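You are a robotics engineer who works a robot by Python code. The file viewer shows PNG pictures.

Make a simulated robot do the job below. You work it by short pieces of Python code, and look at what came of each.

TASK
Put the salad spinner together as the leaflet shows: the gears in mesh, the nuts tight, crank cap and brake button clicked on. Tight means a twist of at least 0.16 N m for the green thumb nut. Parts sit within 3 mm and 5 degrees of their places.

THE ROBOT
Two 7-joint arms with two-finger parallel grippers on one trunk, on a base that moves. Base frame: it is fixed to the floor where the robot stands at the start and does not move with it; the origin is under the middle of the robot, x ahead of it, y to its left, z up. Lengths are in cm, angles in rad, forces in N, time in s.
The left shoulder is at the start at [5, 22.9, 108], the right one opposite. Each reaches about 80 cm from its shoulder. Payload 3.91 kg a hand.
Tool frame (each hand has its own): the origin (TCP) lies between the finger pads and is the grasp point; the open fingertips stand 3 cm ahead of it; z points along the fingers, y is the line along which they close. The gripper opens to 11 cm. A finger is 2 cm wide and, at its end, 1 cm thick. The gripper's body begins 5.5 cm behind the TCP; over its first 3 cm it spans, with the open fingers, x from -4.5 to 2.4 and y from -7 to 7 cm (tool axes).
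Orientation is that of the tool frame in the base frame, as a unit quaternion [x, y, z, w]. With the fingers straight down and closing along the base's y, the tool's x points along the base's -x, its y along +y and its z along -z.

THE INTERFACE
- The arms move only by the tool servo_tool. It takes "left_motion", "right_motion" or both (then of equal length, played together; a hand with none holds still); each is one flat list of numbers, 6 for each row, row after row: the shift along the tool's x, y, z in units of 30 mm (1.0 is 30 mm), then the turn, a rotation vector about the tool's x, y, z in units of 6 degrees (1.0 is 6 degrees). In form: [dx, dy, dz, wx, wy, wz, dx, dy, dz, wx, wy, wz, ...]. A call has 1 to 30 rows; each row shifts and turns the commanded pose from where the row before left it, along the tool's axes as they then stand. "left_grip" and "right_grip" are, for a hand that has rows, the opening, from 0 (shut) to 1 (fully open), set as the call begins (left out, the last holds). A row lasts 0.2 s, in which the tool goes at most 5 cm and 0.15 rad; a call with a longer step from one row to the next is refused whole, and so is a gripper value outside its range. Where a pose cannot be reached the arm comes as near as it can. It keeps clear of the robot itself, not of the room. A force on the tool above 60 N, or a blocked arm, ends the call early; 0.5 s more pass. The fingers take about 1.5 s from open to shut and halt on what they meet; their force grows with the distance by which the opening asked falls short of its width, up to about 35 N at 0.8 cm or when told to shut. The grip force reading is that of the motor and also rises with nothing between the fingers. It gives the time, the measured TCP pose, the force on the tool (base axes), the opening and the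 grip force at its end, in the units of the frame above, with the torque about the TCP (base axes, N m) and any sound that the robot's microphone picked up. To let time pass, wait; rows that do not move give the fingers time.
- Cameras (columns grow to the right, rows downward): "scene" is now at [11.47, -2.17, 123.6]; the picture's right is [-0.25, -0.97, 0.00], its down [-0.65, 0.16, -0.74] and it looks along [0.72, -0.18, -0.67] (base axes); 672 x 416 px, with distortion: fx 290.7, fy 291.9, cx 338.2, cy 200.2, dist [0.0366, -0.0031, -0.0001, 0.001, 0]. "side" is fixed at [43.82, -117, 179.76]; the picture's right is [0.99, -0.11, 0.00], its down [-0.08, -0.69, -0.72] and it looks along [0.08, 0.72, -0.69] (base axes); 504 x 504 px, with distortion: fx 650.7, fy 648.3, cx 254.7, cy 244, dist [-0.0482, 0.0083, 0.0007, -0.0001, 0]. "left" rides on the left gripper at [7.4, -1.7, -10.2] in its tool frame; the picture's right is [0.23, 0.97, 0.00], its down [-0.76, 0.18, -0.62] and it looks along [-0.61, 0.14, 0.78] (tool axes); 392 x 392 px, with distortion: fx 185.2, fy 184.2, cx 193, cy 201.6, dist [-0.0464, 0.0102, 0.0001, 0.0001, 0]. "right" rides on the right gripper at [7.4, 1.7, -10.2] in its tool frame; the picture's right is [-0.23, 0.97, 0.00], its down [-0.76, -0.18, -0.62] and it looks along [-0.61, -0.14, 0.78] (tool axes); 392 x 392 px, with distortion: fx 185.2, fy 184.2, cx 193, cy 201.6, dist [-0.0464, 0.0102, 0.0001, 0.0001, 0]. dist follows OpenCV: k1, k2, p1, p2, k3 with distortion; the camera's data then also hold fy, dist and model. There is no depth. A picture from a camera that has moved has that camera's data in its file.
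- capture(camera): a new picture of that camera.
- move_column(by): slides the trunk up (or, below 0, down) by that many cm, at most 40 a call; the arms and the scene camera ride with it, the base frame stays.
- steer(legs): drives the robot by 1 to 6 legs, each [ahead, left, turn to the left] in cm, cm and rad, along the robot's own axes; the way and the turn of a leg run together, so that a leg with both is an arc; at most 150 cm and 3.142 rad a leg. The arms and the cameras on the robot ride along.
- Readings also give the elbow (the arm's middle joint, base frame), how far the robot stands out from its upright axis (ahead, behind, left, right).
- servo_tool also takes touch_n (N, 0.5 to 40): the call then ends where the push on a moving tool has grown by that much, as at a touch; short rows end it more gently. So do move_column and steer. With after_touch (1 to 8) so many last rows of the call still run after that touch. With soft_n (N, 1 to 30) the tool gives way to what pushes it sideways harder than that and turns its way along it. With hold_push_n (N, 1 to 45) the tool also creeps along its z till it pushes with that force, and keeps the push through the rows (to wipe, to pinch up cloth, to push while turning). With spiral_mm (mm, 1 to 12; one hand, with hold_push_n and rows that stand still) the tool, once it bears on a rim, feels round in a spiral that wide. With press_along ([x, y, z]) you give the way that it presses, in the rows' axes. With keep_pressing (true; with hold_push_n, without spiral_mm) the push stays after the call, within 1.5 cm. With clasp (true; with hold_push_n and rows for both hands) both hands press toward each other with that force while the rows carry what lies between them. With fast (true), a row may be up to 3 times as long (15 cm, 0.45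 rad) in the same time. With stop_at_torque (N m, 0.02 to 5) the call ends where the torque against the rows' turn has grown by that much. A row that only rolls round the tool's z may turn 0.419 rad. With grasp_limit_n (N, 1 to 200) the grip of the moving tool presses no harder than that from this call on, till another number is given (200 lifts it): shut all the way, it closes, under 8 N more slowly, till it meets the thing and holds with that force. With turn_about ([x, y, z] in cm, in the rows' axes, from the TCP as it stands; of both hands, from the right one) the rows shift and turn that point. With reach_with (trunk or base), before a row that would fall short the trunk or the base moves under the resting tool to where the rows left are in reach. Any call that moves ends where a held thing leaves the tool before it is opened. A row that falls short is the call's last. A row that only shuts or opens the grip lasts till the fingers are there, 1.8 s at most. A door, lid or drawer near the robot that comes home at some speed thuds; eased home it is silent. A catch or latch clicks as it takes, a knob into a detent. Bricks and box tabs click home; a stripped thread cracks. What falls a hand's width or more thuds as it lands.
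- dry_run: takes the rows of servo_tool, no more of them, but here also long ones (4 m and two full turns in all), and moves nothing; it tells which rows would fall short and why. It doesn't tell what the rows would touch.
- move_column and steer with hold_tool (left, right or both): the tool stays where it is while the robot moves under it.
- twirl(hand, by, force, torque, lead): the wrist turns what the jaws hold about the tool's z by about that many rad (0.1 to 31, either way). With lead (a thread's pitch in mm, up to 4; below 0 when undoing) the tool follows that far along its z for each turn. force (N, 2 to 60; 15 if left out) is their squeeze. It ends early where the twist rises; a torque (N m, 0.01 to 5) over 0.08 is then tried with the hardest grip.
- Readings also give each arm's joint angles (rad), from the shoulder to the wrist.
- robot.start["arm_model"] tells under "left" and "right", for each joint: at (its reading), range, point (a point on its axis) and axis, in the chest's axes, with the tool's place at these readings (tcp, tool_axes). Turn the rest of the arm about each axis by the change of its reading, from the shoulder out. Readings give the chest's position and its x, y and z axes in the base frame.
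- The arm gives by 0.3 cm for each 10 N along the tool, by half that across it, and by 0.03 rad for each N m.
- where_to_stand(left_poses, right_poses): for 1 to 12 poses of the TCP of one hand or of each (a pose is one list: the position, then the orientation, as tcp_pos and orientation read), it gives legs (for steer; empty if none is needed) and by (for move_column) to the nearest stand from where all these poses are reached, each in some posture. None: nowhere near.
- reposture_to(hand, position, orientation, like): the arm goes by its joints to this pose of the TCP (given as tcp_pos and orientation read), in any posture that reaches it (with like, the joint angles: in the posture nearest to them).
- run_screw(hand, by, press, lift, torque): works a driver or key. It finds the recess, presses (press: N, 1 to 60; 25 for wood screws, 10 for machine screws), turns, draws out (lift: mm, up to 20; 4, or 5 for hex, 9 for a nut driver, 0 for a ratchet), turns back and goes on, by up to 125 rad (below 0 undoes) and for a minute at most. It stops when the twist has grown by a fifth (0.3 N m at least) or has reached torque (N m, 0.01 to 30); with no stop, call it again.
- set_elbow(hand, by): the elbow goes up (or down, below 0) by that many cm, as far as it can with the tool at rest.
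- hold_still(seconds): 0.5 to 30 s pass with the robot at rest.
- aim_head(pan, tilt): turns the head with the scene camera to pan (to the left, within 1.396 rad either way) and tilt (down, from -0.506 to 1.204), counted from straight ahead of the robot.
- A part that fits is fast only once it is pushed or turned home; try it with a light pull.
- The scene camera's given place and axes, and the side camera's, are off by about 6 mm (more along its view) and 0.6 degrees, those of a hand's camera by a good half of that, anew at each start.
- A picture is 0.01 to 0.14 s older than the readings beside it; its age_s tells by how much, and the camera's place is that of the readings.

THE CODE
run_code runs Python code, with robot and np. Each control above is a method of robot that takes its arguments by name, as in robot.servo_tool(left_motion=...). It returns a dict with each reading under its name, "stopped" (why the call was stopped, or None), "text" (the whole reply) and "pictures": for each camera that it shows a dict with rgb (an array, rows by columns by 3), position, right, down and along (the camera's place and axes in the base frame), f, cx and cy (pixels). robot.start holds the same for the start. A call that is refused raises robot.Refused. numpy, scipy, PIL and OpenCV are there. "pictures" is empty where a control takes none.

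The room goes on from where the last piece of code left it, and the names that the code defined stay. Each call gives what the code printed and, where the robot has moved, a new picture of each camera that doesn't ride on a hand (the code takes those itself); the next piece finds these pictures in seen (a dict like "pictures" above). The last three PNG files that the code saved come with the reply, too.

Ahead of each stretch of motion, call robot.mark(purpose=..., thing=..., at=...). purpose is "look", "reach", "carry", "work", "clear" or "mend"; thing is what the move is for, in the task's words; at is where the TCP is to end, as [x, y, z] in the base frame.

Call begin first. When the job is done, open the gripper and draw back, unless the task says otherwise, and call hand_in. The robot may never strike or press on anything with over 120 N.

Request:
begin()

```text
The code runs in /workdir/runs/start0.
time: 0.0
left_tcp_pos: [41.75, 0.1, 110.12]
left_orientation: [0.0, 1.0, 0.0, 0.0]
left_wrist_force: [-0.2, 0.5, 0.2]
left_torque: [0.0, 0.01, 0.02]
left_grip_width: 10.99
left_gripper_force: 0.1
left_joint angles: [1.901, 0.199, -1.311, 1.464, -1.265, 1.915, -1.78]
left_elbow: [33.71, 26.92, 118.47]
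right_tcp_pos: [34.55, -43.66, 106.67]
right_orientation: [0.0, 1.0, 0.0, 0.0]
right_wrist_force: [0.1, -0.9, -1.6]
right_torque: [-0.04, -0.01, 0.02]
right_grip_width: 11.01
right_gripper_force: 0.1
right_joint angles: [0.127, 2.094, 0.049, 1.84, 2.121, -1.602, 0.257]
right_elbow: [4.71, -49.72, 123.87]
trunk travel left (down, up): [-30.0, 20.3]
robot x, y, heading: [-0.17, -0.13, -0.003]
stands out: [46.1, 29.5, 33.5, 56.6]
chest position: [-0.13, 0.08, 107.88]
chest axes: [[1.0, 0.0, 0.0], [0.0, 1.0, 0.0], [0.0, 0.0, 1.0]]
head pan, tilt: [-0.25, 0.731]
at 0 s; pictures: scene, side
```

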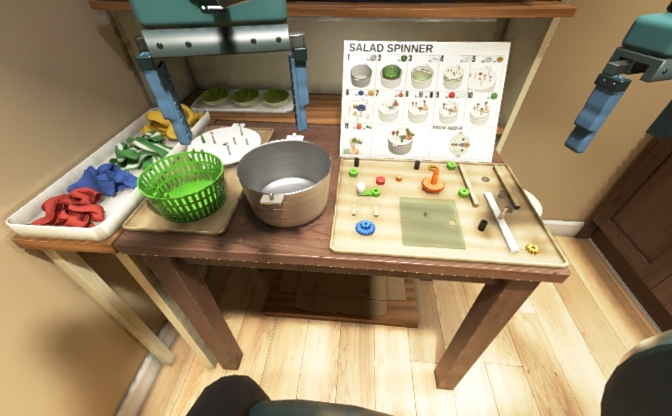

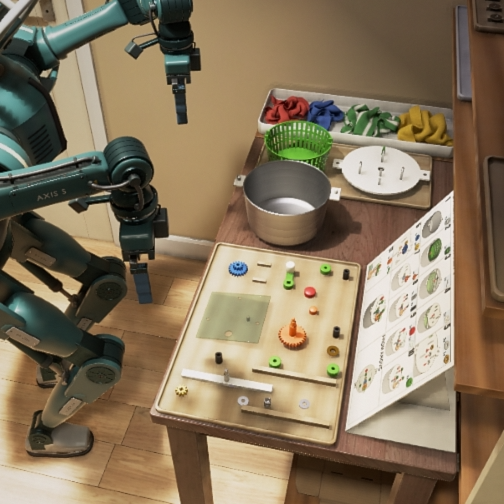

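```python
import numpy as np, cv2
from PIL import Image
print(robot.start.keys())
print(robot.start['text'] if 'text' in robot.start else '')
P=robot.start['pictures']
for k,v in P.items():
    print(k,{a:(b if a!='rgb' else b.shape) for a,b in v.items()})
print(robot.start['arm_model'])
def save(name,img,scale=1,box=None):
    if box is not None:
        x0,y0,x1,y1=box; img=img[y0:y1,x0:x1]
    if scale!=1: img=cv2.resize(img,None,fx=scale,fy=scale,interpolation=cv2.INTER_CUBIC)
    Image.fromarray(img).save(name)
save('a.png',P['scene']['rgb'],6,(335,35,520,170))
l=robot.capture('left'); r=robot.capture('right')
print(l.keys())
print(l['text'])
save('l.png',l['pictures']['left']['rgb'],2)
save('r.png',r['pictures']['right']['rgb'],2)
```

```text
dict_keys(['stopped', 'text', 'time', 'left_tcp_pos', 'left_orientation', 'left_wrist_force', 'left_torque', 'left_grip_width', 'left_gripper_force', 'left_joint angles', 'left_elbow', 'right_tcp_pos', 'right_orientation', 'right_wrist_force', 'right_torque', 'right_grip_width', 'right_gripper_force', 'right_joint angles', 'right_elbow', 'trunk travel left (down, up)', 'robot x, y, heading', 'stands out', 'chest position', 'chest axes', 'head pan, tilt', 'pictures', 'arm_model'])
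time: 0.0
left_tcp_pos: [41.75, 0.1, 110.12]
left_orientation: [0.0, 1.0, 0.0, 0.0]
left_wrist_force: [-0.2, 0.5, 0.2]
left_torque: [0.0, 0.01, 0.02]
left_grip_width: 10.99
left_gripper_force: 0.1
left_joint angles: [1.901, 0.199, -1.311, 1.464, -1.265, 1.915, -1.78]
left_elbow: [33.71, 26.92, 118.47]
right_tcp_pos: [34.55, -43.66, 106.67]
right_orientation: [0.0, 1.0, 0.0, 0.0]
right_wrist_force: [0.1, -0.9, -1.6]
right_torque: [-0.04, -0.01, 0.02]
right_grip_width: 11.01
right_gripper_force: 0.1
right_joint angles: [0.127, 2.094, 0.049, 1.84, 2.121, -1.602, 0.257]
right_elbow: [4.71, -49.72, 123.87]
trunk travel left (down, up): [-30.0, 20.3]
robot x, y, heading: [-0.17, -0.13, -0.003]
stands out: [46.1, 29.5, 33.5, 56.6]
chest position: [-0.13, 0.08, 107.88]
chest axes: [[1.0, 0.0, 0.0], [0.0, 1.0, 0.0], [0.0, 0.0, 1.0]]
head pan, tilt: [-0.25, 0.731]
scene {'position': array([ 11.47,  -2.17, 123.6 ]), 'right': array([-0.2465, -0.9691,  0.    ]), 'down': array([-0.6466,  0.1645, -0.7449]), 'along': array([ 0.7219, -0.1836, -0.6672]), 'f': 290.7, 'cx': 338.2, 'cy': 200.2, 'fy': 291.9, 'dist': array([ 0.0366, -0.0031, -0.0001,  0.001 ,  0.    ]), 'model': 'radial', 'age_s': 0.101, 'rgb': (416, 672, 3)}
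right {'position': array([ 27.03, -42.21, 116.88]), 'right': array([2.283e-01, 9.736e-01, 6.000e-04]), 'down': array([ 0.7617, -0.179 ,  0.6228]), 'along': array([ 0.6065, -0.1417, -0.7824]), 'f': 185.2, 'cx': 193.0, 'cy': 201.6, 'fy': 184.2, 'dist': array([-0.0464,  0.0102,  0.0001,  0.0001,  0.    ]), 'model': 'radial', 'age_s': 0.11, 'rgb': (392, 392, 3)}
left {'position': array([ 34.15,  -1.5 , 120.35]), 'right': array([-0.2274,  0.9738, -0.0016]), 'down': array([0.7602, 0.1785, 0.6248]), 'along': array([ 0.6087,  0.1408, -0.7808]), 'f': 185.2, 'cx': 193.0, 'cy': 201.6, 'fy': 184.2, 'dist': array([-0.0464,  0.0102,  0.0001,  0.0001,  0.    ]), 'model': 'radial', 'age_s': 0.121, 'rgb': (392, 392, 3)}
side {'position': array([  43.82, -117.  ,  179.76]), 'right': array([ 0.994, -0.109,  0.   ]), 'down': array([-0.0754, -0.6879, -0.7218]), 'along': array([ 0.0787,  0.7175, -0.6921]), 'f': 650.7, 'cx': 254.7, 'cy': 244.0, 'fy': 648.3, 'dist': array([-0.0482,  0.0083,  0.0007, -0.0001,  0.    ]), 'model': 'radial', 'age_s': 0.104, 'rgb': (504, 504, 3)}
{'left': {'at': [1.90084, 0.19844, -1.31004, 1.46381, -1.26536, 1.9155, -1.77954], 'range': [[-1.15192, 2.96706], [-0.40143, 2.56563], [-2.56563, 2.56563], [0.03491, 2.51327], [-2.86234, 2.86234], [-2.00713, 2.00713], [-3.00197, 3.00197]], 'point': [[5.0, 16.46, 0.0], [5.0, 22.9, 0.0], [13.63, 24.73, 2.95], [33.94, 27.12, 10.46], [37.64, 18.87, 14.27], [41.63, 0.09, 21.16], [41.63, 0.09, 15.66]], 'axis': [[0.0, -1.0, 0.0], [-0.324, 0.0, 0.946], [-0.9275, -0.1972, -0.3177], [0.3612, -0.2527, -0.8976], [-0.1952, 0.9208, -0.3377], [0.9782, 0.2075, 0.0002], [-0.0002, -0.0002, 1.0]], 'slides': [False, False, False, False, False, False, False], 'tcp': [41.63, 0.09, 2.16], 'tool_axes': [[-1.0, -0.0002, -0.0002], [-0.0002, 1.0, 0.0002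], [0.0002, 0.0002, -1.0]]}, 'right': {'at': [0.12758, 2.09352, 0.04852, 1.83993, 2.12075, -1.60186, 0.25674], 'range': [[-1.15192, 2.96706], [-0.40143, 2.56563], [-2.56563, 2.56563], [0.03491, 2.51327], [-2.86234, 2.86234], [-2.00713, 2.00713], [-3.00197, 3.00197]], 'point': [[5.0, -16.46, 0.0], [5.0, -22.9, 0.0], [4.41, -30.96, 4.61], [5.0, -49.71, 15.69], [14.68, -48.93, 17.03], [34.4, -43.76, 17.67], [34.4, -43.76, 12.17]], 'axis': [[0.0, -1.0, 0.0], [-0.9919, 0.0, -0.1273], [-0.0636, -0.8664, 0.4952], [-0.1583, 0.4987, 0.8522], [0.9668, 0.2537, 0.0311], [0.2539, -0.9672, -0.0001], [0.0, 0.0001, -1.0]], 'slides': [False, False, False, False, False, False, False], 'tcp': [34.4, -43.75, -1.33], 'tool_axes': [[-1.0, 0.0001, 0.0], [0.0001, 1.0, 0.0001], [0.0, 0.0001, -1.0]]}}
Traceback (most recent call last):
  File "code1", line 16, in <module>
    l=robot.capture('left'); r=robot.capture('right')
TypeError: Robot.__getattr__.<locals>.call() takes 0 positional arguments but 1 was given
at 0 s; pictures: a.png
```

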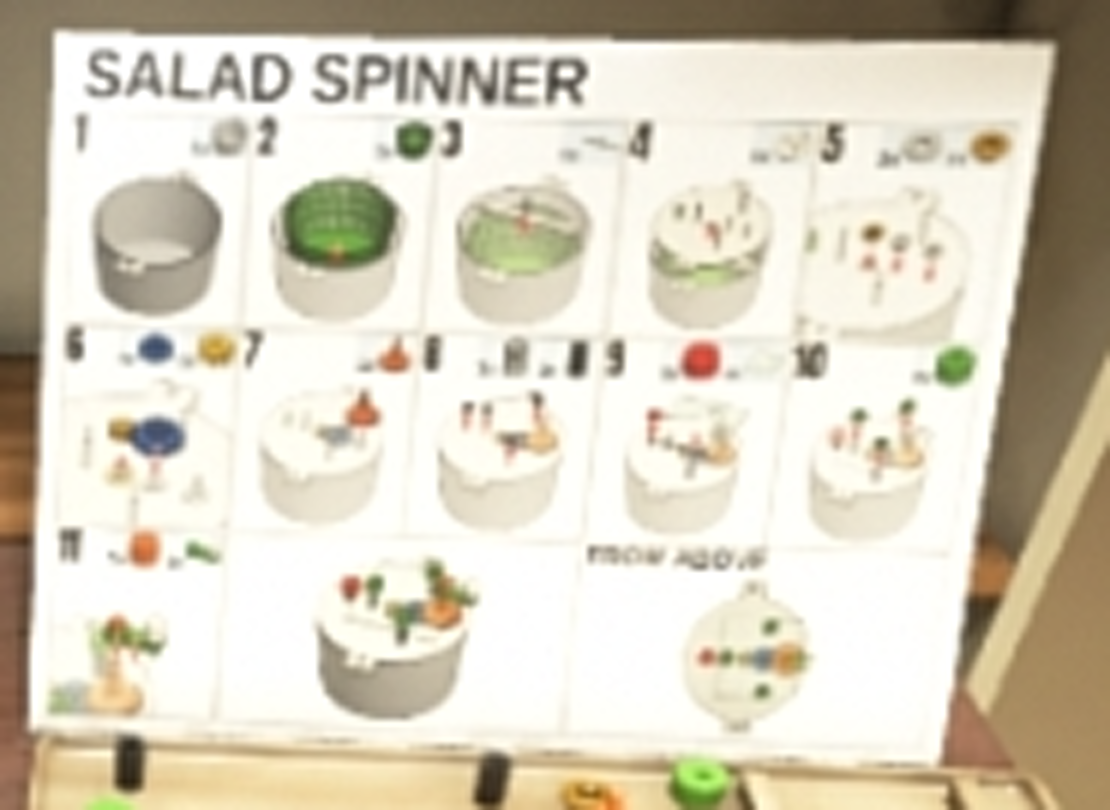

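```python
l=robot.capture(camera='left'); r=robot.capture(camera='right')
print(l.keys())
print(l['text'])
save('l.png',l['pictures']['left']['rgb'],2.5)
save('r.png',r['pictures']['right']['rgb'],2.5)
save('a.png',P['scene']['rgb'],5,(325,145,575,275))
```

```text
dict_keys(['stopped', 'text', 'taken', 'pictures'])
taken
at 0 s; pictures: l.png, r.png, a.png
```

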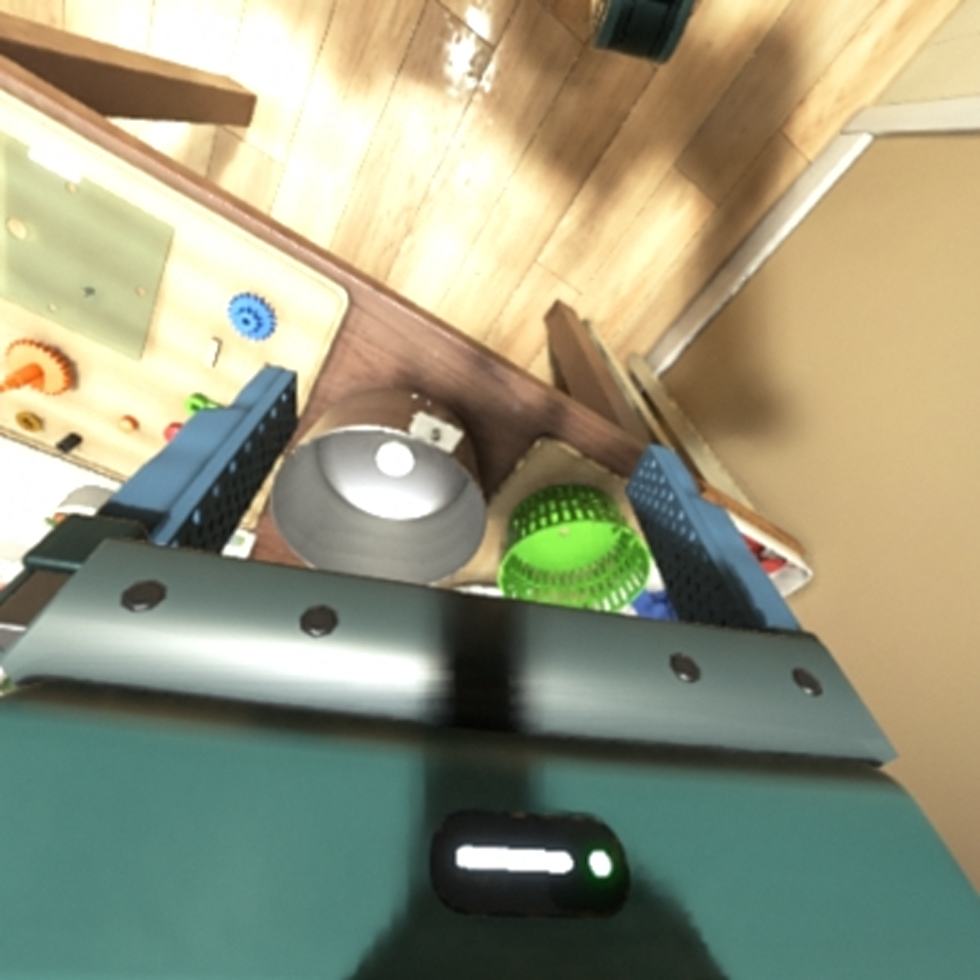

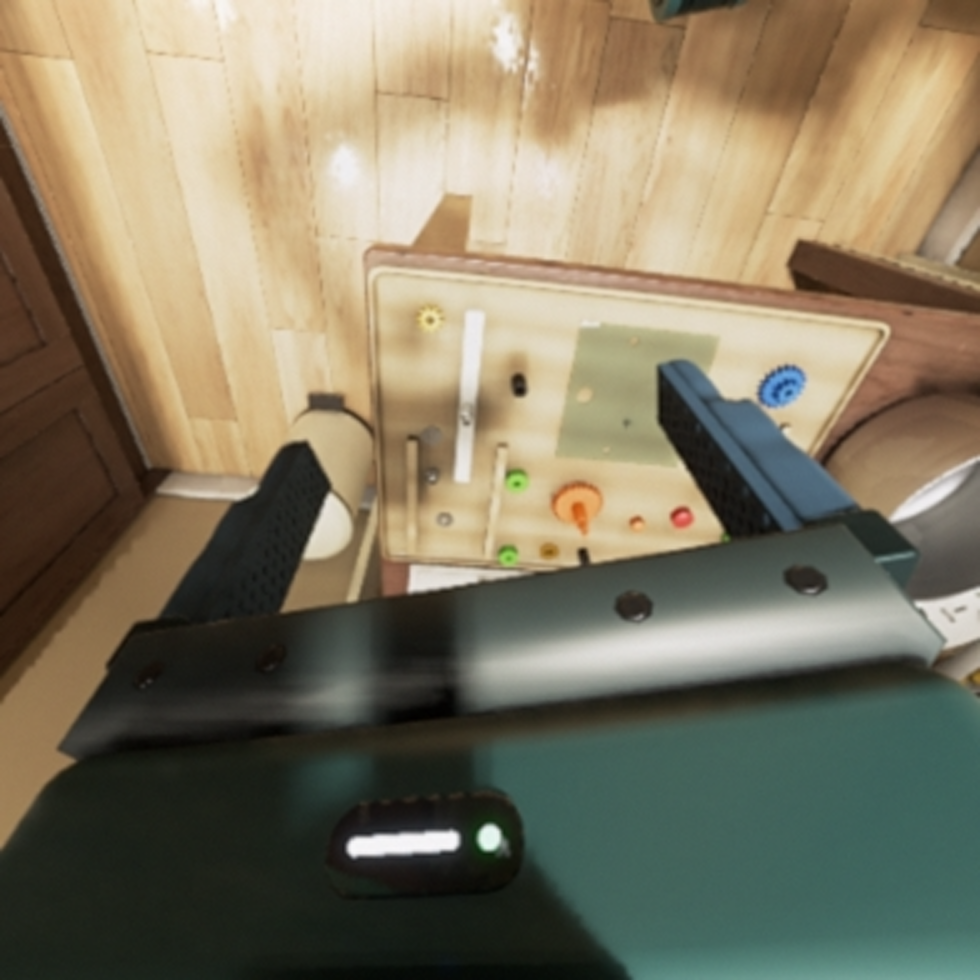

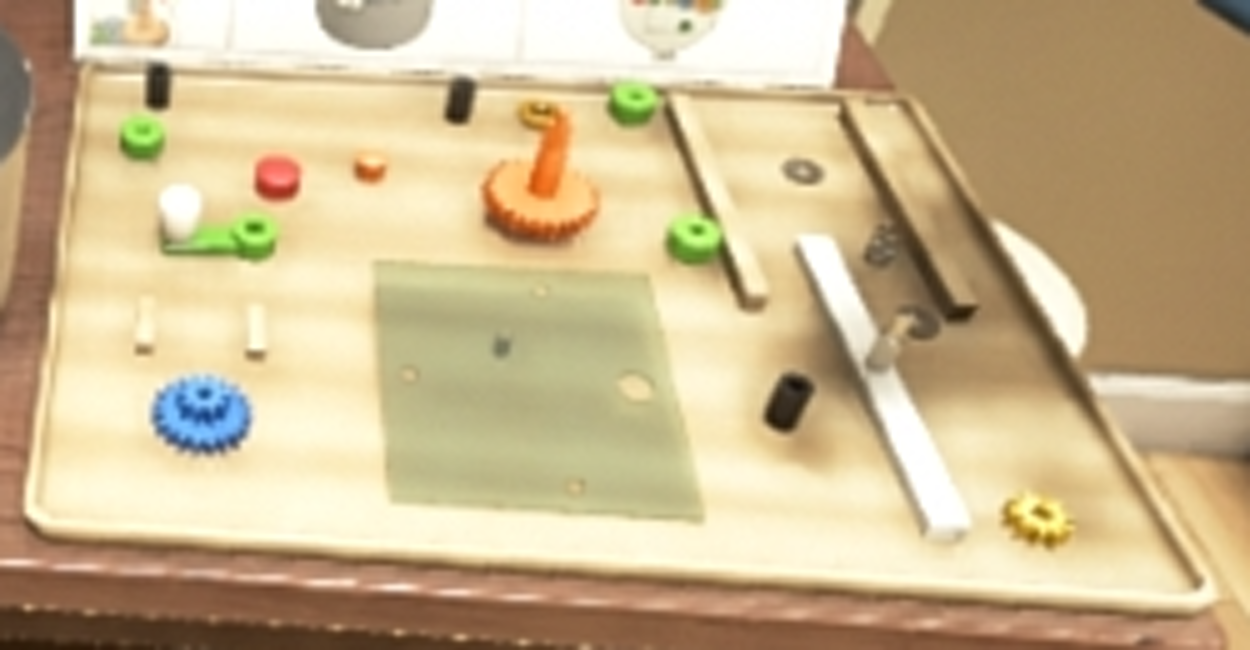

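```python
save('s1.png',P['side']['rgb'],5,(145,230,375,455))
save('s2.png',P['side']['rgb'],5,(225,110,445,255))
save('s3.png',P['scene']['rgb'],5,(115,110,345,245))
```

```text
at 0 s; pictures: s1.png, s2.png, s3.png
```

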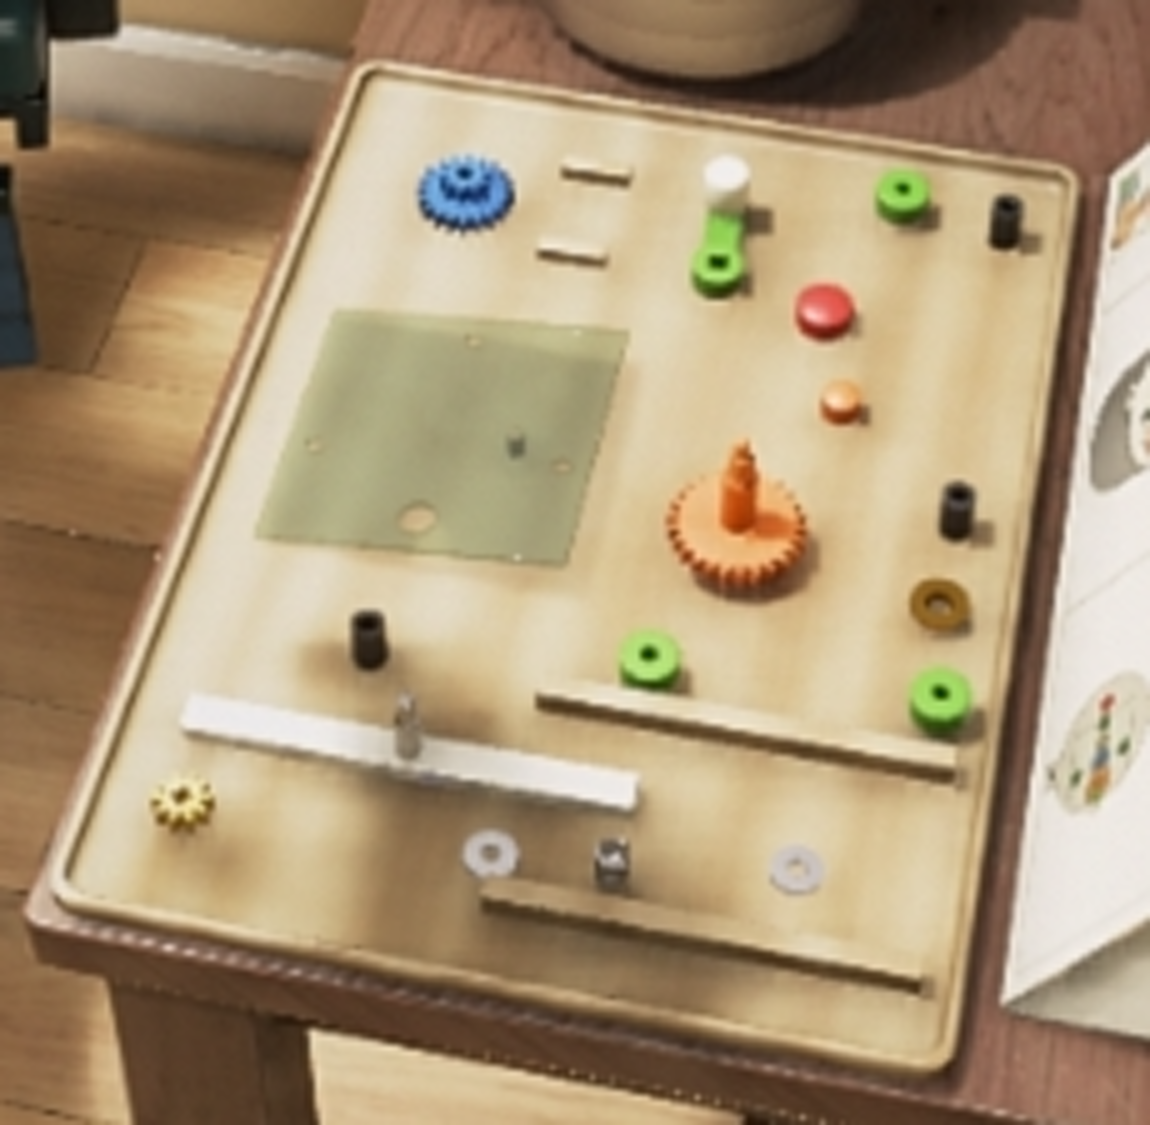

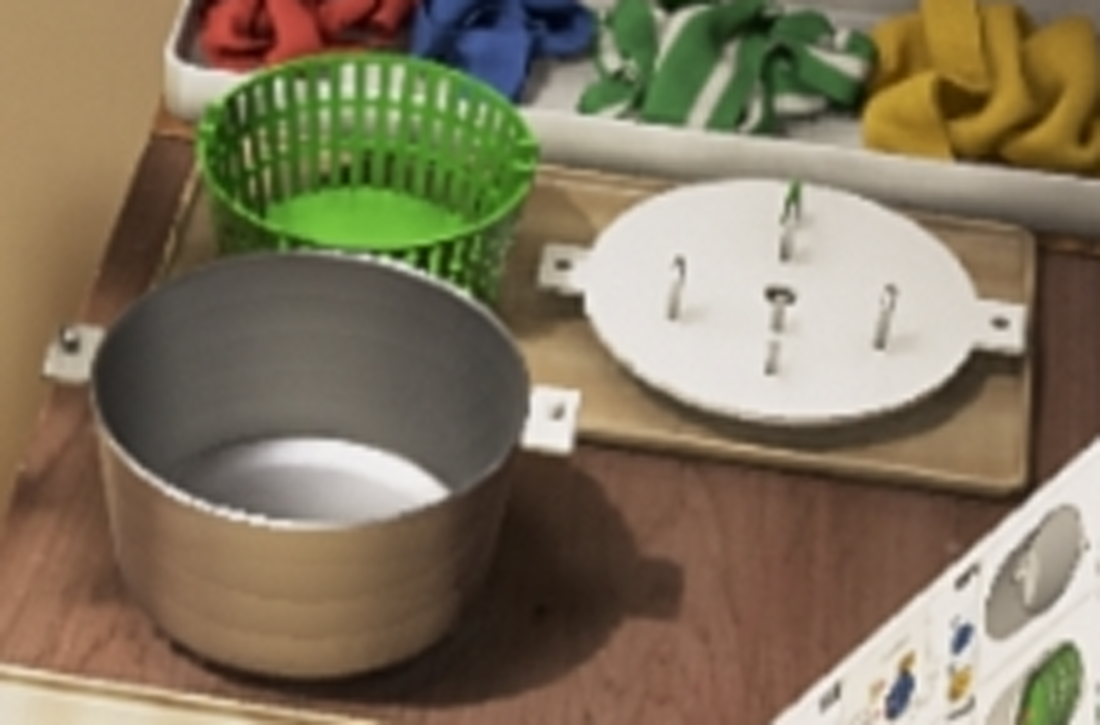

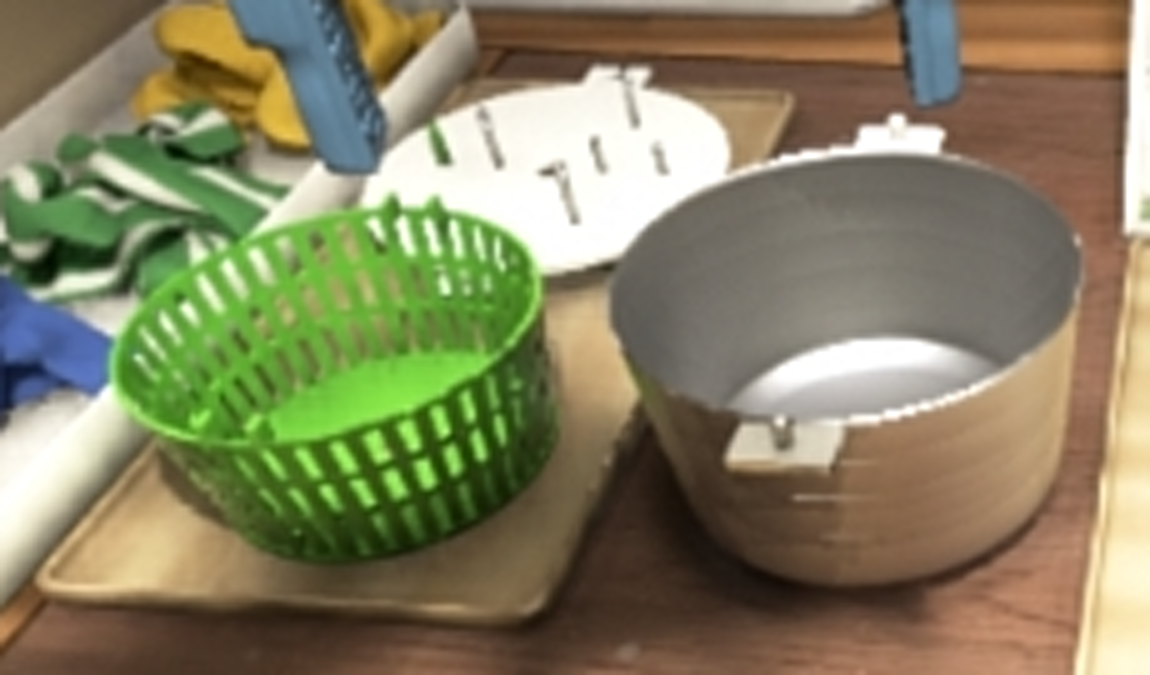

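```python
from scipy.spatial.transform import Rotation as Rot
np.set_printoptions(precision=2,suppress=True,linewidth=150)
def camR(c):
    M=np.stack([c['right'],c['down'],c['along']],1).astype(float)
    u,s,vt=np.linalg.svd(M); return u@vt
def Kmat(c): return np.array([[c['f'],0,c['cx']],[0,c.get('fy',c['f']),c['cy']],[0,0,1.]])
def ray(c,uv):
    p=cv2.undistortPointsIter(np.array(uv,float).reshape(-1,1,2),Kmat(c),np.array(c['dist'],float),None,None,(3,50,1e-9)).reshape(-1,2)
    d=np.c_[p,np.ones(len(p))]@camR(c).T
    d/=np.linalg.norm(d,axis=1)[:,None]
    return d[0] if np.ndim(uv)==1 else d
def proj(c,X):
    X=np.array(X,float); Y=(X.reshape(-1,3)-c['position'])@camR(c)
    uv,_=cv2.projectPoints(Y.reshape(-1,1,3),np.zeros(3),np.zeros(3),Kmat(c),np.array(c['dist'],float))
    uv=uv.reshape(-1,2); return uv[0] if X.ndim==1 else uv
def onz(c,uv,z):
    d=ray(c,uv); o=np.array(c['position'],float)
    if d.ndim==1: return o+d*(z-o[2])/d[2]
    return o+d*((z-o[2])/d[:,2])[:,None]
def tri(obs):
    A=np.zeros((3,3));b=np.zeros(3)
    for c,uv in obs:
        d=ray(c,uv);M=np.eye(3)-np.outer(d,d);A+=M;b+=M@c['position']
    X=np.linalg.solve(A,b)
    return X,[np.round(proj(c,X)-np.array(uv),1).tolist() for c,uv in obs]
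def unz(p,box,s): return (box[0]+(p[0]+.5)/s-.5, box[1]+(p[1]+.5)/s-.5)
S0=P['scene'];D0=P['side'];L0=l['pictures']['left'];R0=r['pictures']['right']
sc=lambda *p:(S0,unz(p,(325,145),5)); sd=lambda *p:(D0,unz(p,(145,230),5)); rr=lambda *p:(R0,unz(p,(0,0),2.5)); ll=lambda *p:(L0,unz(p,(0,0),2.5))
sc3=lambda *p:(S0,unz(p,(115,110),5)); sd2=lambda *p:(D0,unz(p,(225,110),5))
pts={'blue':[sc(205,393),sd(465,173),rr(787,387),ll(246,320)],
'yellow':[sc(1042,513),sd(182,797),rr(429,318)],
'nutA':[sc(142,130),sd(902,188)],
'nutB':[sc(633,97),sd(940,692),rr(507,557)],
'nutC':[sc(697,233),sd(649,654),rr(517,481)],
'red':[sc(277,170),sd(825,305),rr(682,518)],
'cap':[sc(370,162),sd(841,396),rr(637,524),ll(127,424)],
'sp1':[sc(157,68),sd(1006,203)],
'sp2':[sc(462,82),sd(958,490),ll(61,446)],
'sp3':[sc(797,381),sd(368,619),rr(518,389)],
'brass':[sc(538,111),sd(939,603),rr(548,551),ll(29,421)],
'w1':[sc(802,170),sd(796,868),rr(444,519)],
'w2':[sc(917,322),sd(490,853),rr(430,435)],
'spring':[sc(886,232),sd(613,848),rr(432,479)],
'crankhub':[sc(255,228),sd(717,262)],
'knob':[sc(179,198),sd(726,173)],
'orangetip':[sc(560,108),sd(744,440),rr(586,533)],
'barN':[sc(948,527),sd(190,710),rr(475,312)],
'barF':[sc(815,238),sd(637,785),rr(462,482)],
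'bartip':[sc(905,318),sd(405,693)],
'plbig':[sc(635,387),sd(418,518),rr(584,394),ll(16,228)],
'plN':[sc(575,487),sd(314,444),rr(633,341),ll(71,187)],
'plF':[sc(541,290),sd(561,466),rr(633,450),ll(52,307)],
'plL':[sc(409,374),sd(474,341),ll(140,291)],
'plpeg':[sc(502,343),sd(516,442),rr(627,424),ll(88,292)],
'bowlpinN':[sc3(782,422),sd2(69,332),ll(435,435)],
'bowlpinF':[sc3(897,120),sd2(557,402),ll(238,543)],
'lidholeF':[sc3(620,72),sd2(1001,322)],
'postN':[sc3(573,220),sd2(674,318)],
'postF':[sc3(635,125),sd2(881,348)],
'postL':[sc3(498,166),sd2(786,259)],
'postLtip':[sc3(481,110),sd2(790,198)],
'postNtip':[sc3(559,163),sd2(680,258)],
'pinO':[sc3(661,173),sd2(771,374)],
'pinB':[sc3(600,170),sd2(777,331)],
'leafTL':[(S0,(344,40))],
}
for k,o in pts.items():
    if len(o)>1: print(k,*tri(o))
```

```text
blue [ 50.76 -18.8   78.77] [[3.1, 2.0], [-0.5, 2.0], [3.4, 3.7], [1.8, -0.2]]
yellow [ 37.62 -48.66  78.04] [[2.9, 1.2], [-0.6, 1.1], [2.8, 2.2]]
nutA [ 69.75 -21.08  78.88] [[0.5, 0.6], [0.5, -0.8]]
nutB [ 66.08 -47.64  78.48] [[2.1, 1.6], [-0.2, 2.1], [2.8, 2.1]]
nutC [ 55.39 -44.62  78.48] [[1.8, 1.5], [-0.6, 1.8], [2.5, 2.2]]
red [ 65.32 -27.3   77.86] [[1.8, 2.3], [0.3, 1.9], [3.1, 2.4]]
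cap [ 64.96 -32.44  77.99] [[2.7, 1.3], [-0.3, 2.0], [2.7, 2.6], [1.6, -0.1]]
sp1 [ 73.85 -23.13  79.65] [[0.6, 0.7], [0.6, -1.0]]
sp2 [ 68.38 -38.67  79.89] [[2.2, 0.2], [-0.5, -0.4], [2.3, 1.3]]
sp3 [ 44.95 -42.55  79.44] [[2.8, 1.6], [-0.4, 1.8], [3.3, 2.4]]
brass [ 66.98 -42.97  77.86] [[2.8, 1.3], [-0.3, 1.5], [2.3, 2.5], [1.8, -0.2]]
w1 [ 59.63 -53.7   77.27] [[2.1, 1.6], [-0.5, 1.6], [2.4, 2.1]]
w2 [ 48.63 -51.92  77.36] [[2.5, 1.1], [-0.7, 1.6], [2.8, 1.9]]
spring [ 53.   -53.    78.71] [[2.3, 1.6], [-0.6, 1.4], [2.5, 2.2]]
crankhub [ 61.23 -24.24  78.54] [[0.5, 0.6], [0.6, -0.7]]
knob [ 62.12 -20.66  80.32] [[0.7, 0.9], [0.8, -1.0]]
orangetip [ 59.82 -38.71  83.44] [[2.0, 2.4], [-0.1, 1.9], [3.0, 2.9]]
barN [ 38.02 -44.83  77.91] [[2.8, 1.0], [-0.6, 1.5], [3.0, 1.9]]
barF [ 54.22 -50.19  78.19] [[1.8, 0.8], [-0.7, 1.8], [2.4, 1.6]]
bartip [ 46.16 -47.04  81.35] [[0.0, 0.0], [0.0, -0.0]]
plbig [ 47.28 -36.97  78.36] [[3.4, 0.9], [-0.4, 1.4], [2.6, 2.5], [2.2, -0.1]]
plN [ 43.49 -32.22  77.65] [[3.4, 0.7], [-0.1, 1.5], [2.9, 2.0], [1.9, 0.0]]
plF [ 52.93 -34.68  79.6 ] [[0.7, 0.4], [-1.7, -3.6], [-4.3, 1.7], [4.0, 0.6]]
plL [ 50.42 -27.72  78.65] [[2.2, -0.1], [-0.0, -0.5], [2.2, 0.9]]
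plpeg [ 51.63 -33.08  77.73] [[2.9, 1.0], [0.0, 1.6], [2.8, 2.2], [1.5, -0.2]]
bowlpinN [52.77 -0.68 89.37] [[2.6, 0.8], [-0.5, -0.2], [1.7, 1.8]]
bowlpinF [ 70.02 -11.76  91.32] [[21.4, -2.1], [-13.0, 4.8], [21.0, 15.6]]
lidholeF [100.43   7.24  80.12] [[0.4, 0.5], [0.2, -0.7]]
postN [84.31  9.81 79.75] [[0.6, 0.7], [0.3, -0.9]]
postF [94.11  6.44 79.69] [[0.6, 0.7], [0.4, -1.0]]
postL [91.16 14.06 79.75] [[0.5, 0.6], [0.3, -0.8]]
postLtip [90.79 13.95 83.56] [[0.3, 0.3], [0.1, -0.4]]
postNtip [84.12  9.68 83.46] [[0.3, 0.3], [0.1, -0.4]]
pinO [88.15  5.05 79.67] [[0.7, 0.9], [0.4, -1.1]]
pinB [89.3   8.4  79.68] [[0.7, 0.9], [0.4, -1.1]]
at 0 s; pictures: none, as the robot has not moved
```

```python
save('a.png',S0['rgb'],2)
save('b.png',D0['rgb'],2.5)
save('c.png',D0['rgb'],6,(340,185,460,455))
```

```text
at 0 s; pictures: a.png, b.png, c.png
```

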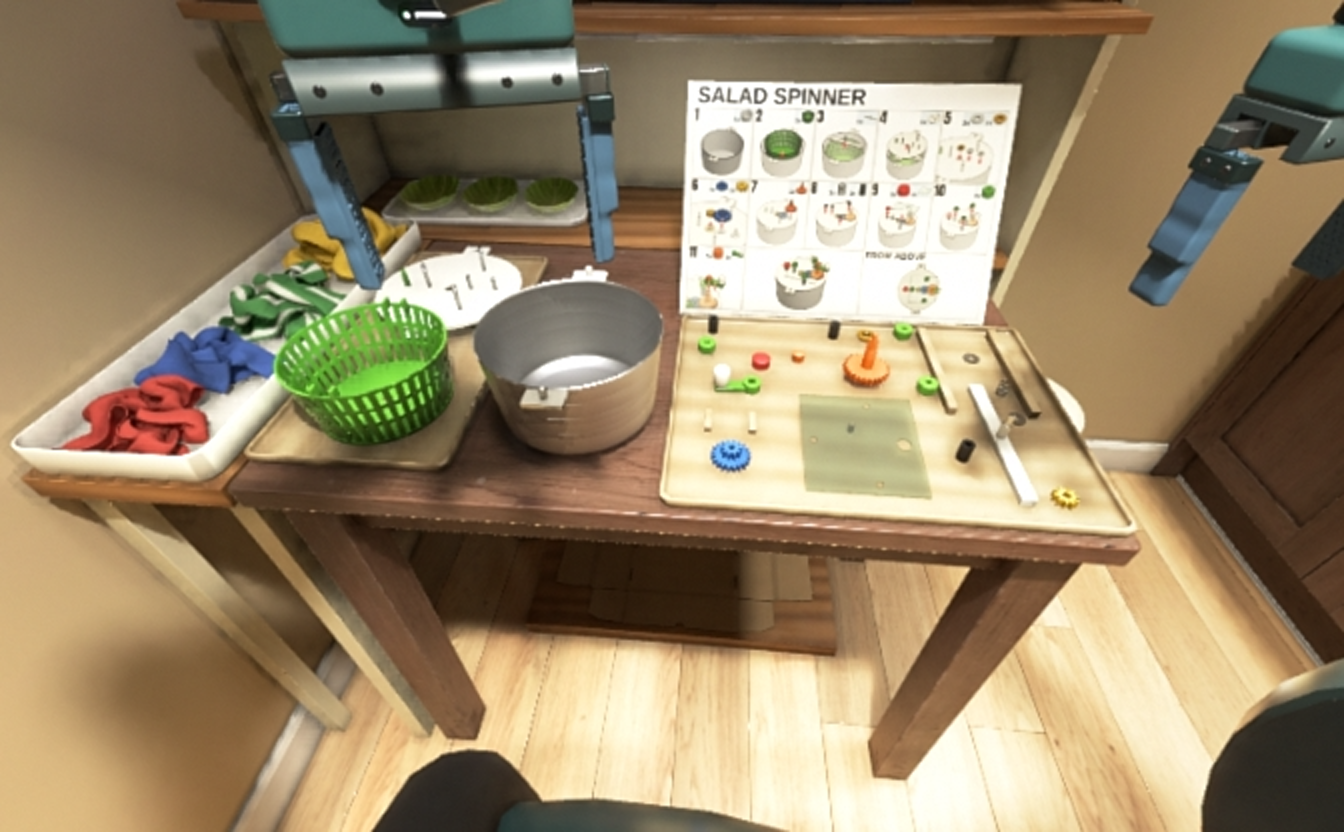

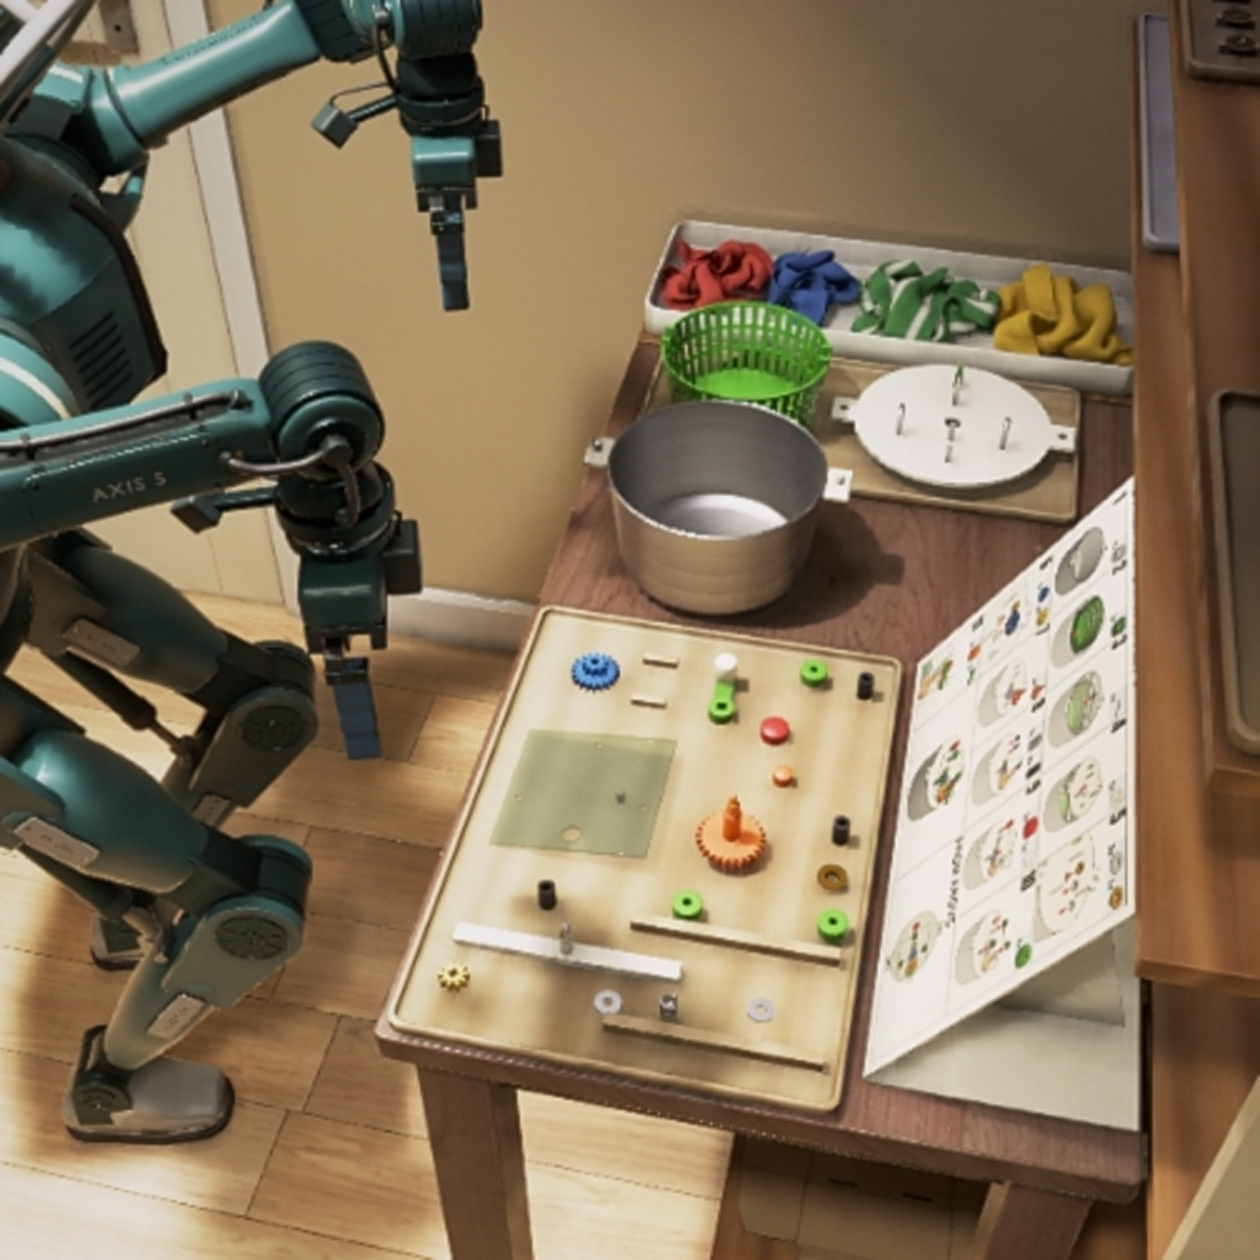

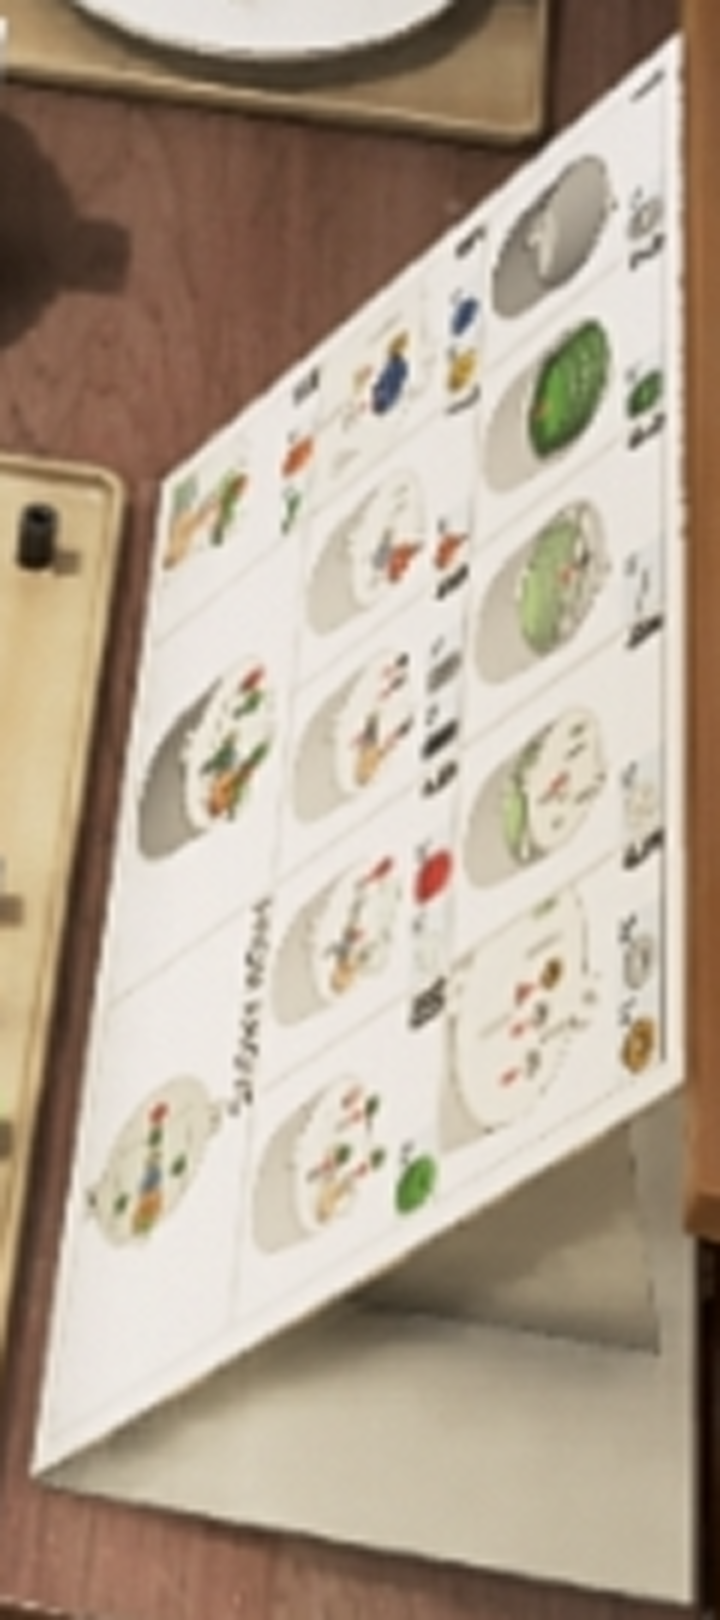

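```python
A=lambda *p:(S0,unz(p,(0,0),2)); B=lambda *p:(D0,unz(p,(0,0),2.5))
q={'tableFR':[A(1138,540),B(378,1030)],
'trayFR':[A(1132,529),B(392,1022)],
'trayFL':[A(664,497),B(545,607)],
'trayBL':[A(684,317),B(900,660)],
'trayBR':[A(1013,331),B(835,1103)],
'leafBR':[A(982,324),B(864,1075)],
'leafBL':[A(679,314),B(918,663)],
'shelfR':[A(1150,17),B(1137,965)],
'shelfR2':[A(1147,32),B(1137,978)],
'bowlpinF':[A(589,268),B(841,477)],
'bowlpinN':[A(543,388),B(597,442)],
'lidlugN':[A(400,300),B(843,408)],
'basketforkF':[A(395,304),B(825,355)],
'basketforkN':[A(321,390),B(668,346)],
'tray2BR':[A(546,258),B(1074,518)],
}
for k,o in q.items(): print(k,*tri(o))
print('tableFL',onz(S0,unz((230,490),(0,0),2),76.5))
for z in (100,103,106): print('leafTL',onz(S0,unz((688,81),(0,0),2),z),onz(S0,unz((1021,85),(0,0),2),z))
for y in (-12,12): 
    for p in ((308,880),(316,690),(165,365)):
        d=ray(D0,unz(p,(0,0),2.5)); print(y,p,D0['position']+d*(y-D0['position'][1])/d[1])
```

```text
tableFR [ 32.35 -51.89  76.97] [[1.3, 1.0], [1.3, -0.5]]
trayFR [ 33.32 -51.72  77.54] [[0.8, 0.6], [0.7, -0.3]]
trayFL [ 47.19 -10.01  78.02] [[0.3, 0.4], [0.3, -0.4]]
trayBL [ 77.67 -20.06  77.87] [[0.1, 0.1], [0.1, -0.2]]
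trayBR [ 63.51 -61.84  77.87] [[-0.2, -0.2], [-0.4, 0.3]]
leafBR [ 66.25 -59.51  77.39] [[0.4, 0.4], [0.6, -0.6]]
leafBL [ 79.47 -19.85  77.17] [[0.3, 0.3], [0.3, -0.5]]
shelfR [ 74.44 -73.07 110.22] [[1.3, 1.7], [2.3, -3.0]]
shelfR2 [ 74.46 -73.31 108.99] [[0.5, 0.7], [0.9, -1.2]]
bowlpinF [74.05 -7.46 88.96] [[0.6, 0.8], [0.4, -1.0]]
bowlpinN [53.04 -0.41 89.21] [[0.9, 1.1], [0.5, -0.9]]
lidlugN [79.86 14.53 82.41] [[7.4, 7.4], [2.6, -9.1]]
basketforkF [77.3  15.57 85.68] [[0.2, 0.2], [0.1, -0.2]]
basketforkN [62.26 20.59 85.23] [[3.0, 2.8], [0.9, -2.8]]
tray2BR [98.87 -2.86 77.99] [[0.5, 0.6], [0.4, -0.9]]
tableFL [60.53 32.46 76.5 ]
leafTL [107.17 -28.23 100.  ] [ 91.11 -73.98 100.  ]
leafTL [ 95.   -24.92 103.  ] [ 80.98 -64.86 103.  ]
leafTL [ 82.84 -21.61 106.  ] [ 70.86 -55.73 106.  ]
-12 (308, 880) [ 21.  -12.   43.3]
-12 (316, 690) [ 25.69 -12.    71.48]
-12 (165, 365) [ 19.23 -12.   108.22]
12 (308, 880) [15.79 12.   12.11]
12 (316, 690) [21.54 12.   46.74]
12 (165, 365) [13.61 12.   91.87]
at 0 s; pictures: none, as the robot has not moved
```

```python
from scipy.optimize import least_squares
TH=-0.322
U=np.array([np.cos(TH),np.sin(TH),0]);V=np.array([-np.sin(TH),np.cos(TH),0]);Z=np.array([0,0,1.])
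def T2B(u,v,z): return u*U+v*V+z*Z
def B2T(p): p=np.array(p); return np.array([p@U,p@V,p@Z]).T
for p in ((300,765),(240,825),(330,690)): print('wall',B2T(onz(S0,unz(p,(0,0),2),0)))
AM=robot.start['arm_model']
def fk(h,q):
    m=AM[h];R=np.eye(3);t=np.zeros(3);el=None
    for i in range(7):
        a=np.array(m['axis'][i]);a=a/np.linalg.norm(a);p=np.array(m['point'][i])
        Ri=Rot.from_rotvec(a*(q[i]-m['at'][i])).as_matrix()
        if i==3: el=R@p+t
        t=t+R@(p-Ri@p);R=R@Ri
    return R@np.array(m['tcp'])+t,R@np.array(m['tool_axes']).T,el
def Rdown(yaw): return Rot.from_euler('z',yaw).as_matrix()@np.diag([-1,1,-1.])
def ik(h,p,R,q0=None):
    m=AM[h];rg=np.array(m['range']);q0=np.array(m['at'] if q0 is None else q0)
    def f(q):
        pp,RR,_=fk(h,q)
        return np.r_[pp-p,20*Rot.from_matrix(RR@R.T).as_rotvec(),0.05*(q-rg.mean(1))/(rg[:,1]-rg[:,0])*2]
    s=least_squares(f,np.clip(q0,rg[:,0]+.01,rg[:,1]-.01),bounds=(rg[:,0],rg[:,1]))
    return s.x,np.linalg.norm(s.fun[:6]),np.min(np.minimum(s.x-rg[:,0],rg[:,1]-s.x))
for su,sv in ((23,5),(23,12)):
    print(su,sv)
    for h,n,p in (('right','brake',(61.4,23,96)),('right','bowl',(61.4,16,105)),('right','yellow',(51,-34,80)),('right','w1',(73.5,-32,80)),('right','sp1',(77.3,1.5,82)),('right','blue',(54,-1.7,81)),('left','lid',(81.6,38.7,84)),('left','basket',(60.5,39,85)),('left','bowl',(61.4,16,92))):
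        q,e,mg=ik(h,np.array(p)-[su,sv,108],Rdown(0))
        print(' ',h,n,q,round(e,2),round(mg,2),fk(h,q)[2])
```

```text
wall [43.76 73.96  0.  ]
wall [34.57 79.06  0.  ]
wall [56.81 75.46  0.  ]
23 5
  right brake [-1.15  2.57  1.35  2.13  1.83 -0.82  1.51] 20.4 0.0 [ 29.9  -38.14  10.61]
  right bowl [-1.15  2.57  1.56  2.03  1.95 -1.13  1.46] 14.69 0.0 [ 29.75 -38.1   11.  ]
  right yellow [ 0.41  1.72 -0.84  2.27  1.4  -1.15  0.64] 0.0 0.25 [  4.96 -53.77   3.44]
  right w1 [-1.15  2.36  0.56  1.44  2.04 -0.95  0.35] 0.0 0.0 [ 26.5  -43.95   7.71]
  right sp1 [-1.15  2.57  0.9   1.8   1.81 -0.75  1.06] 12.37 0.0 [ 30.04 -38.47   9.79]
  right blue [-1.15  2.57  0.89  2.31  1.53 -0.87  1.63] 5.01 0.0 [ 30.04 -38.48   9.77]
  left lid [ 1.45  0.71 -1.51  1.04 -1.64  1.51 -2.81] 0.0 0.19 [29.65 41.57 -2.95]
  left basket [ 0.91  1.29 -0.97  2.07 -1.73  1.62 -2.42] 0.0 0.38 [13.65 52.27 -5.22]
  left bowl [ 1.6   0.65 -1.51  2.03 -1.51  1.63 -1.76] 0.0 0.37 [30.88 40.05  0.97]
23 12
  right brake [-1.15  2.57  1.36  2.1   1.85 -0.96  1.48] 14.92 0.0 [ 29.9  -38.14  10.62]
  right bowl [-1.13  2.57  1.57  1.99  1.98 -1.31  1.43] 9.59 0.0 [ 29.55 -38.1   11.45]
  right yellow [ 0.47  1.83 -0.96  2.1   1.54 -1.04  0.36] 0.0 0.41 [  3.13 -53.27   6.24]
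  right w1 [-1.15  2.29  0.5   1.3   2.13 -0.97  0.13] 0.0 0.0 [ 25.11 -45.51   7.03]
  right sp1 [-1.15  2.57  0.84  1.72  1.87 -0.82  0.94] 8.3 0.0 [ 30.04 -38.53   9.69]
  right blue [-1.15  2.57  0.81  2.3   1.5  -0.94  1.61] 0.34 0.0 [ 30.03 -38.57   9.63]
  left lid [ 1.47  0.62 -1.56  1.11 -1.62  1.49 -2.65] 0.0 0.36 [31.34 39.16 -2.57]
  left basket [ 1.11  1.14 -1.18  2.13 -1.75  1.65 -2.19] 0.0 0.36 [18.51 50.24 -5.88]
  left bowl [ 1.69  0.42 -1.6   1.91 -1.46  1.55 -1.65] 0.0 0.46 [33.92 33.74  3.36]
at 0 s; pictures: none, as the robot has not moved
```

```python
qm=[1.9,0.2,1.31,1.46,1.265,-1.915,1.78]
print(fk('right',qm))
for su,sv in ((23,5),(23,12),(23,16)):
    print(su,sv)
    for h,n,p in (('right','brake',(61.4,23,96)),('right','bowl',(61.4,16,105)),('right','yellow',(51,-34,80)),('right','w1',(73.5,-32,80)),('right','sp1',(77.3,1.5,82)),('right','blue',(54,-1.7,81)),('right','bar',(59,-30,81))):
        q,e,mg=ik(h,np.array(p)-[su,sv,108],Rdown(0),[1.5,.6,1.3,1.7,1.5,-1.6,1.6])
        print(' ',h,n,q,round(e,2),round(mg,2),fk(h,q)[2])
```

```text
(array([ 31.95, -50.05,  33.33]), array([[-0.99,  0.07,  0.09],
       [-0.01, -0.85,  0.53],
       [ 0.11,  0.52,  0.85]]), array([ 33.22, -30.96,  10.19]))
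23 5
  right brake [ 1.5  -0.35 -1.24  1.16  1.37 -1.86  1.47] 0.0 0.05 [ 33.45 -10.49  -1.26]
  right bowl [ 1.76 -0.12 -1.26  1.35  1.7  -1.89  1.52] 0.0 0.12 [ 34.88 -17.27   6.37]
  right yellow [-0.49  1.12  0.37  2.27  1.17 -1.7   0.48] 0.0 0.25 [  0.69 -51.18 -12.11]
  right w1 [ 0.9   0.89 -0.84  1.44  1.15 -1.69  0.37] 0.0 0.32 [ 21.99 -46.15 -11.66]
  right sp1 [ 1.15  0.12 -1.08  1.14  1.   -1.76  0.86] 0.0 0.25 [ 33.72 -24.92 -11.65]
  right blue [ 1.12  0.52 -1.43  2.18  1.21 -1.72  1.61] 0.0 0.29 [ 30.3  -36.52 -11.81]
  right bar [ 0.62  1.31 -0.78  2.08  1.31 -1.55  0.69] 0.0 0.43 [ 11.57 -52.49  -6.81]
23 12
  right brake [ 1.56 -0.09 -1.34  1.46  1.54 -1.8   1.55] 0.0 0.21 [ 35.7  -18.17   0.2 ]
  right bowl [ 1.78  0.11 -1.3   1.58  1.79 -1.86  1.53] 0.0 0.15 [ 35.22 -24.51   7.  ]
  right yellow [-0.51  1.    0.56  2.1   1.13 -1.79  0.18] 0.0 0.22 [ -1.3  -49.52 -14.72]
  right w1 [ 0.87  0.94 -0.73  1.3   1.13 -1.68  0.17] 0.0 0.33 [ 20.7  -47.16 -11.41]
  right sp1 [ 1.14  0.32 -1.08  1.28  1.07 -1.76  0.81] 0.0 0.25 [ 32.67 -30.86 -11.65]
  right blue [ 1.02  0.77 -1.3   2.29  1.19 -1.73  1.45] 0.0 0.22 [ 25.45 -42.99 -11.97]
  right bar [ 0.49  1.46 -0.69  1.96  1.4  -1.43  0.47] 0.0 0.55 [  8.62 -53.56  -3.47]
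23 16
  right brake [ 1.58  0.04 -1.36  1.6   1.59 -1.78  1.56] 0.0 0.22 [ 36.05 -22.3    0.67]
  right bowl [ 1.78  0.24 -1.29  1.69  1.82 -1.86  1.51] 0.0 0.14 [ 34.79 -28.42   6.86]
  right yellow [-0.49  0.97  0.62  1.99  1.1  -1.82  0.03] 0.0 0.19 [ -1.34 -49.08 -15.48]
  right w1 [ 0.86  0.94 -0.66  1.19  1.09 -1.68  0.03] 0.0 0.33 [ 20.54 -47.28 -11.37]
  right sp1 [ 1.13  0.41 -1.06  1.33  1.09 -1.76  0.76] 0.0 0.25 [ 31.68 -33.75 -11.64]
  right blue [ 0.93  0.91 -1.2   2.33  1.19 -1.72  1.33] 0.0 0.18 [ 21.98 -46.15 -11.65]
  right bar [ 0.46  1.52 -0.69  1.87  1.46 -1.37  0.34] 0.0 0.64 [  7.63 -53.8   -1.82]
at 0 s; pictures: none, as the robot has not moved
```

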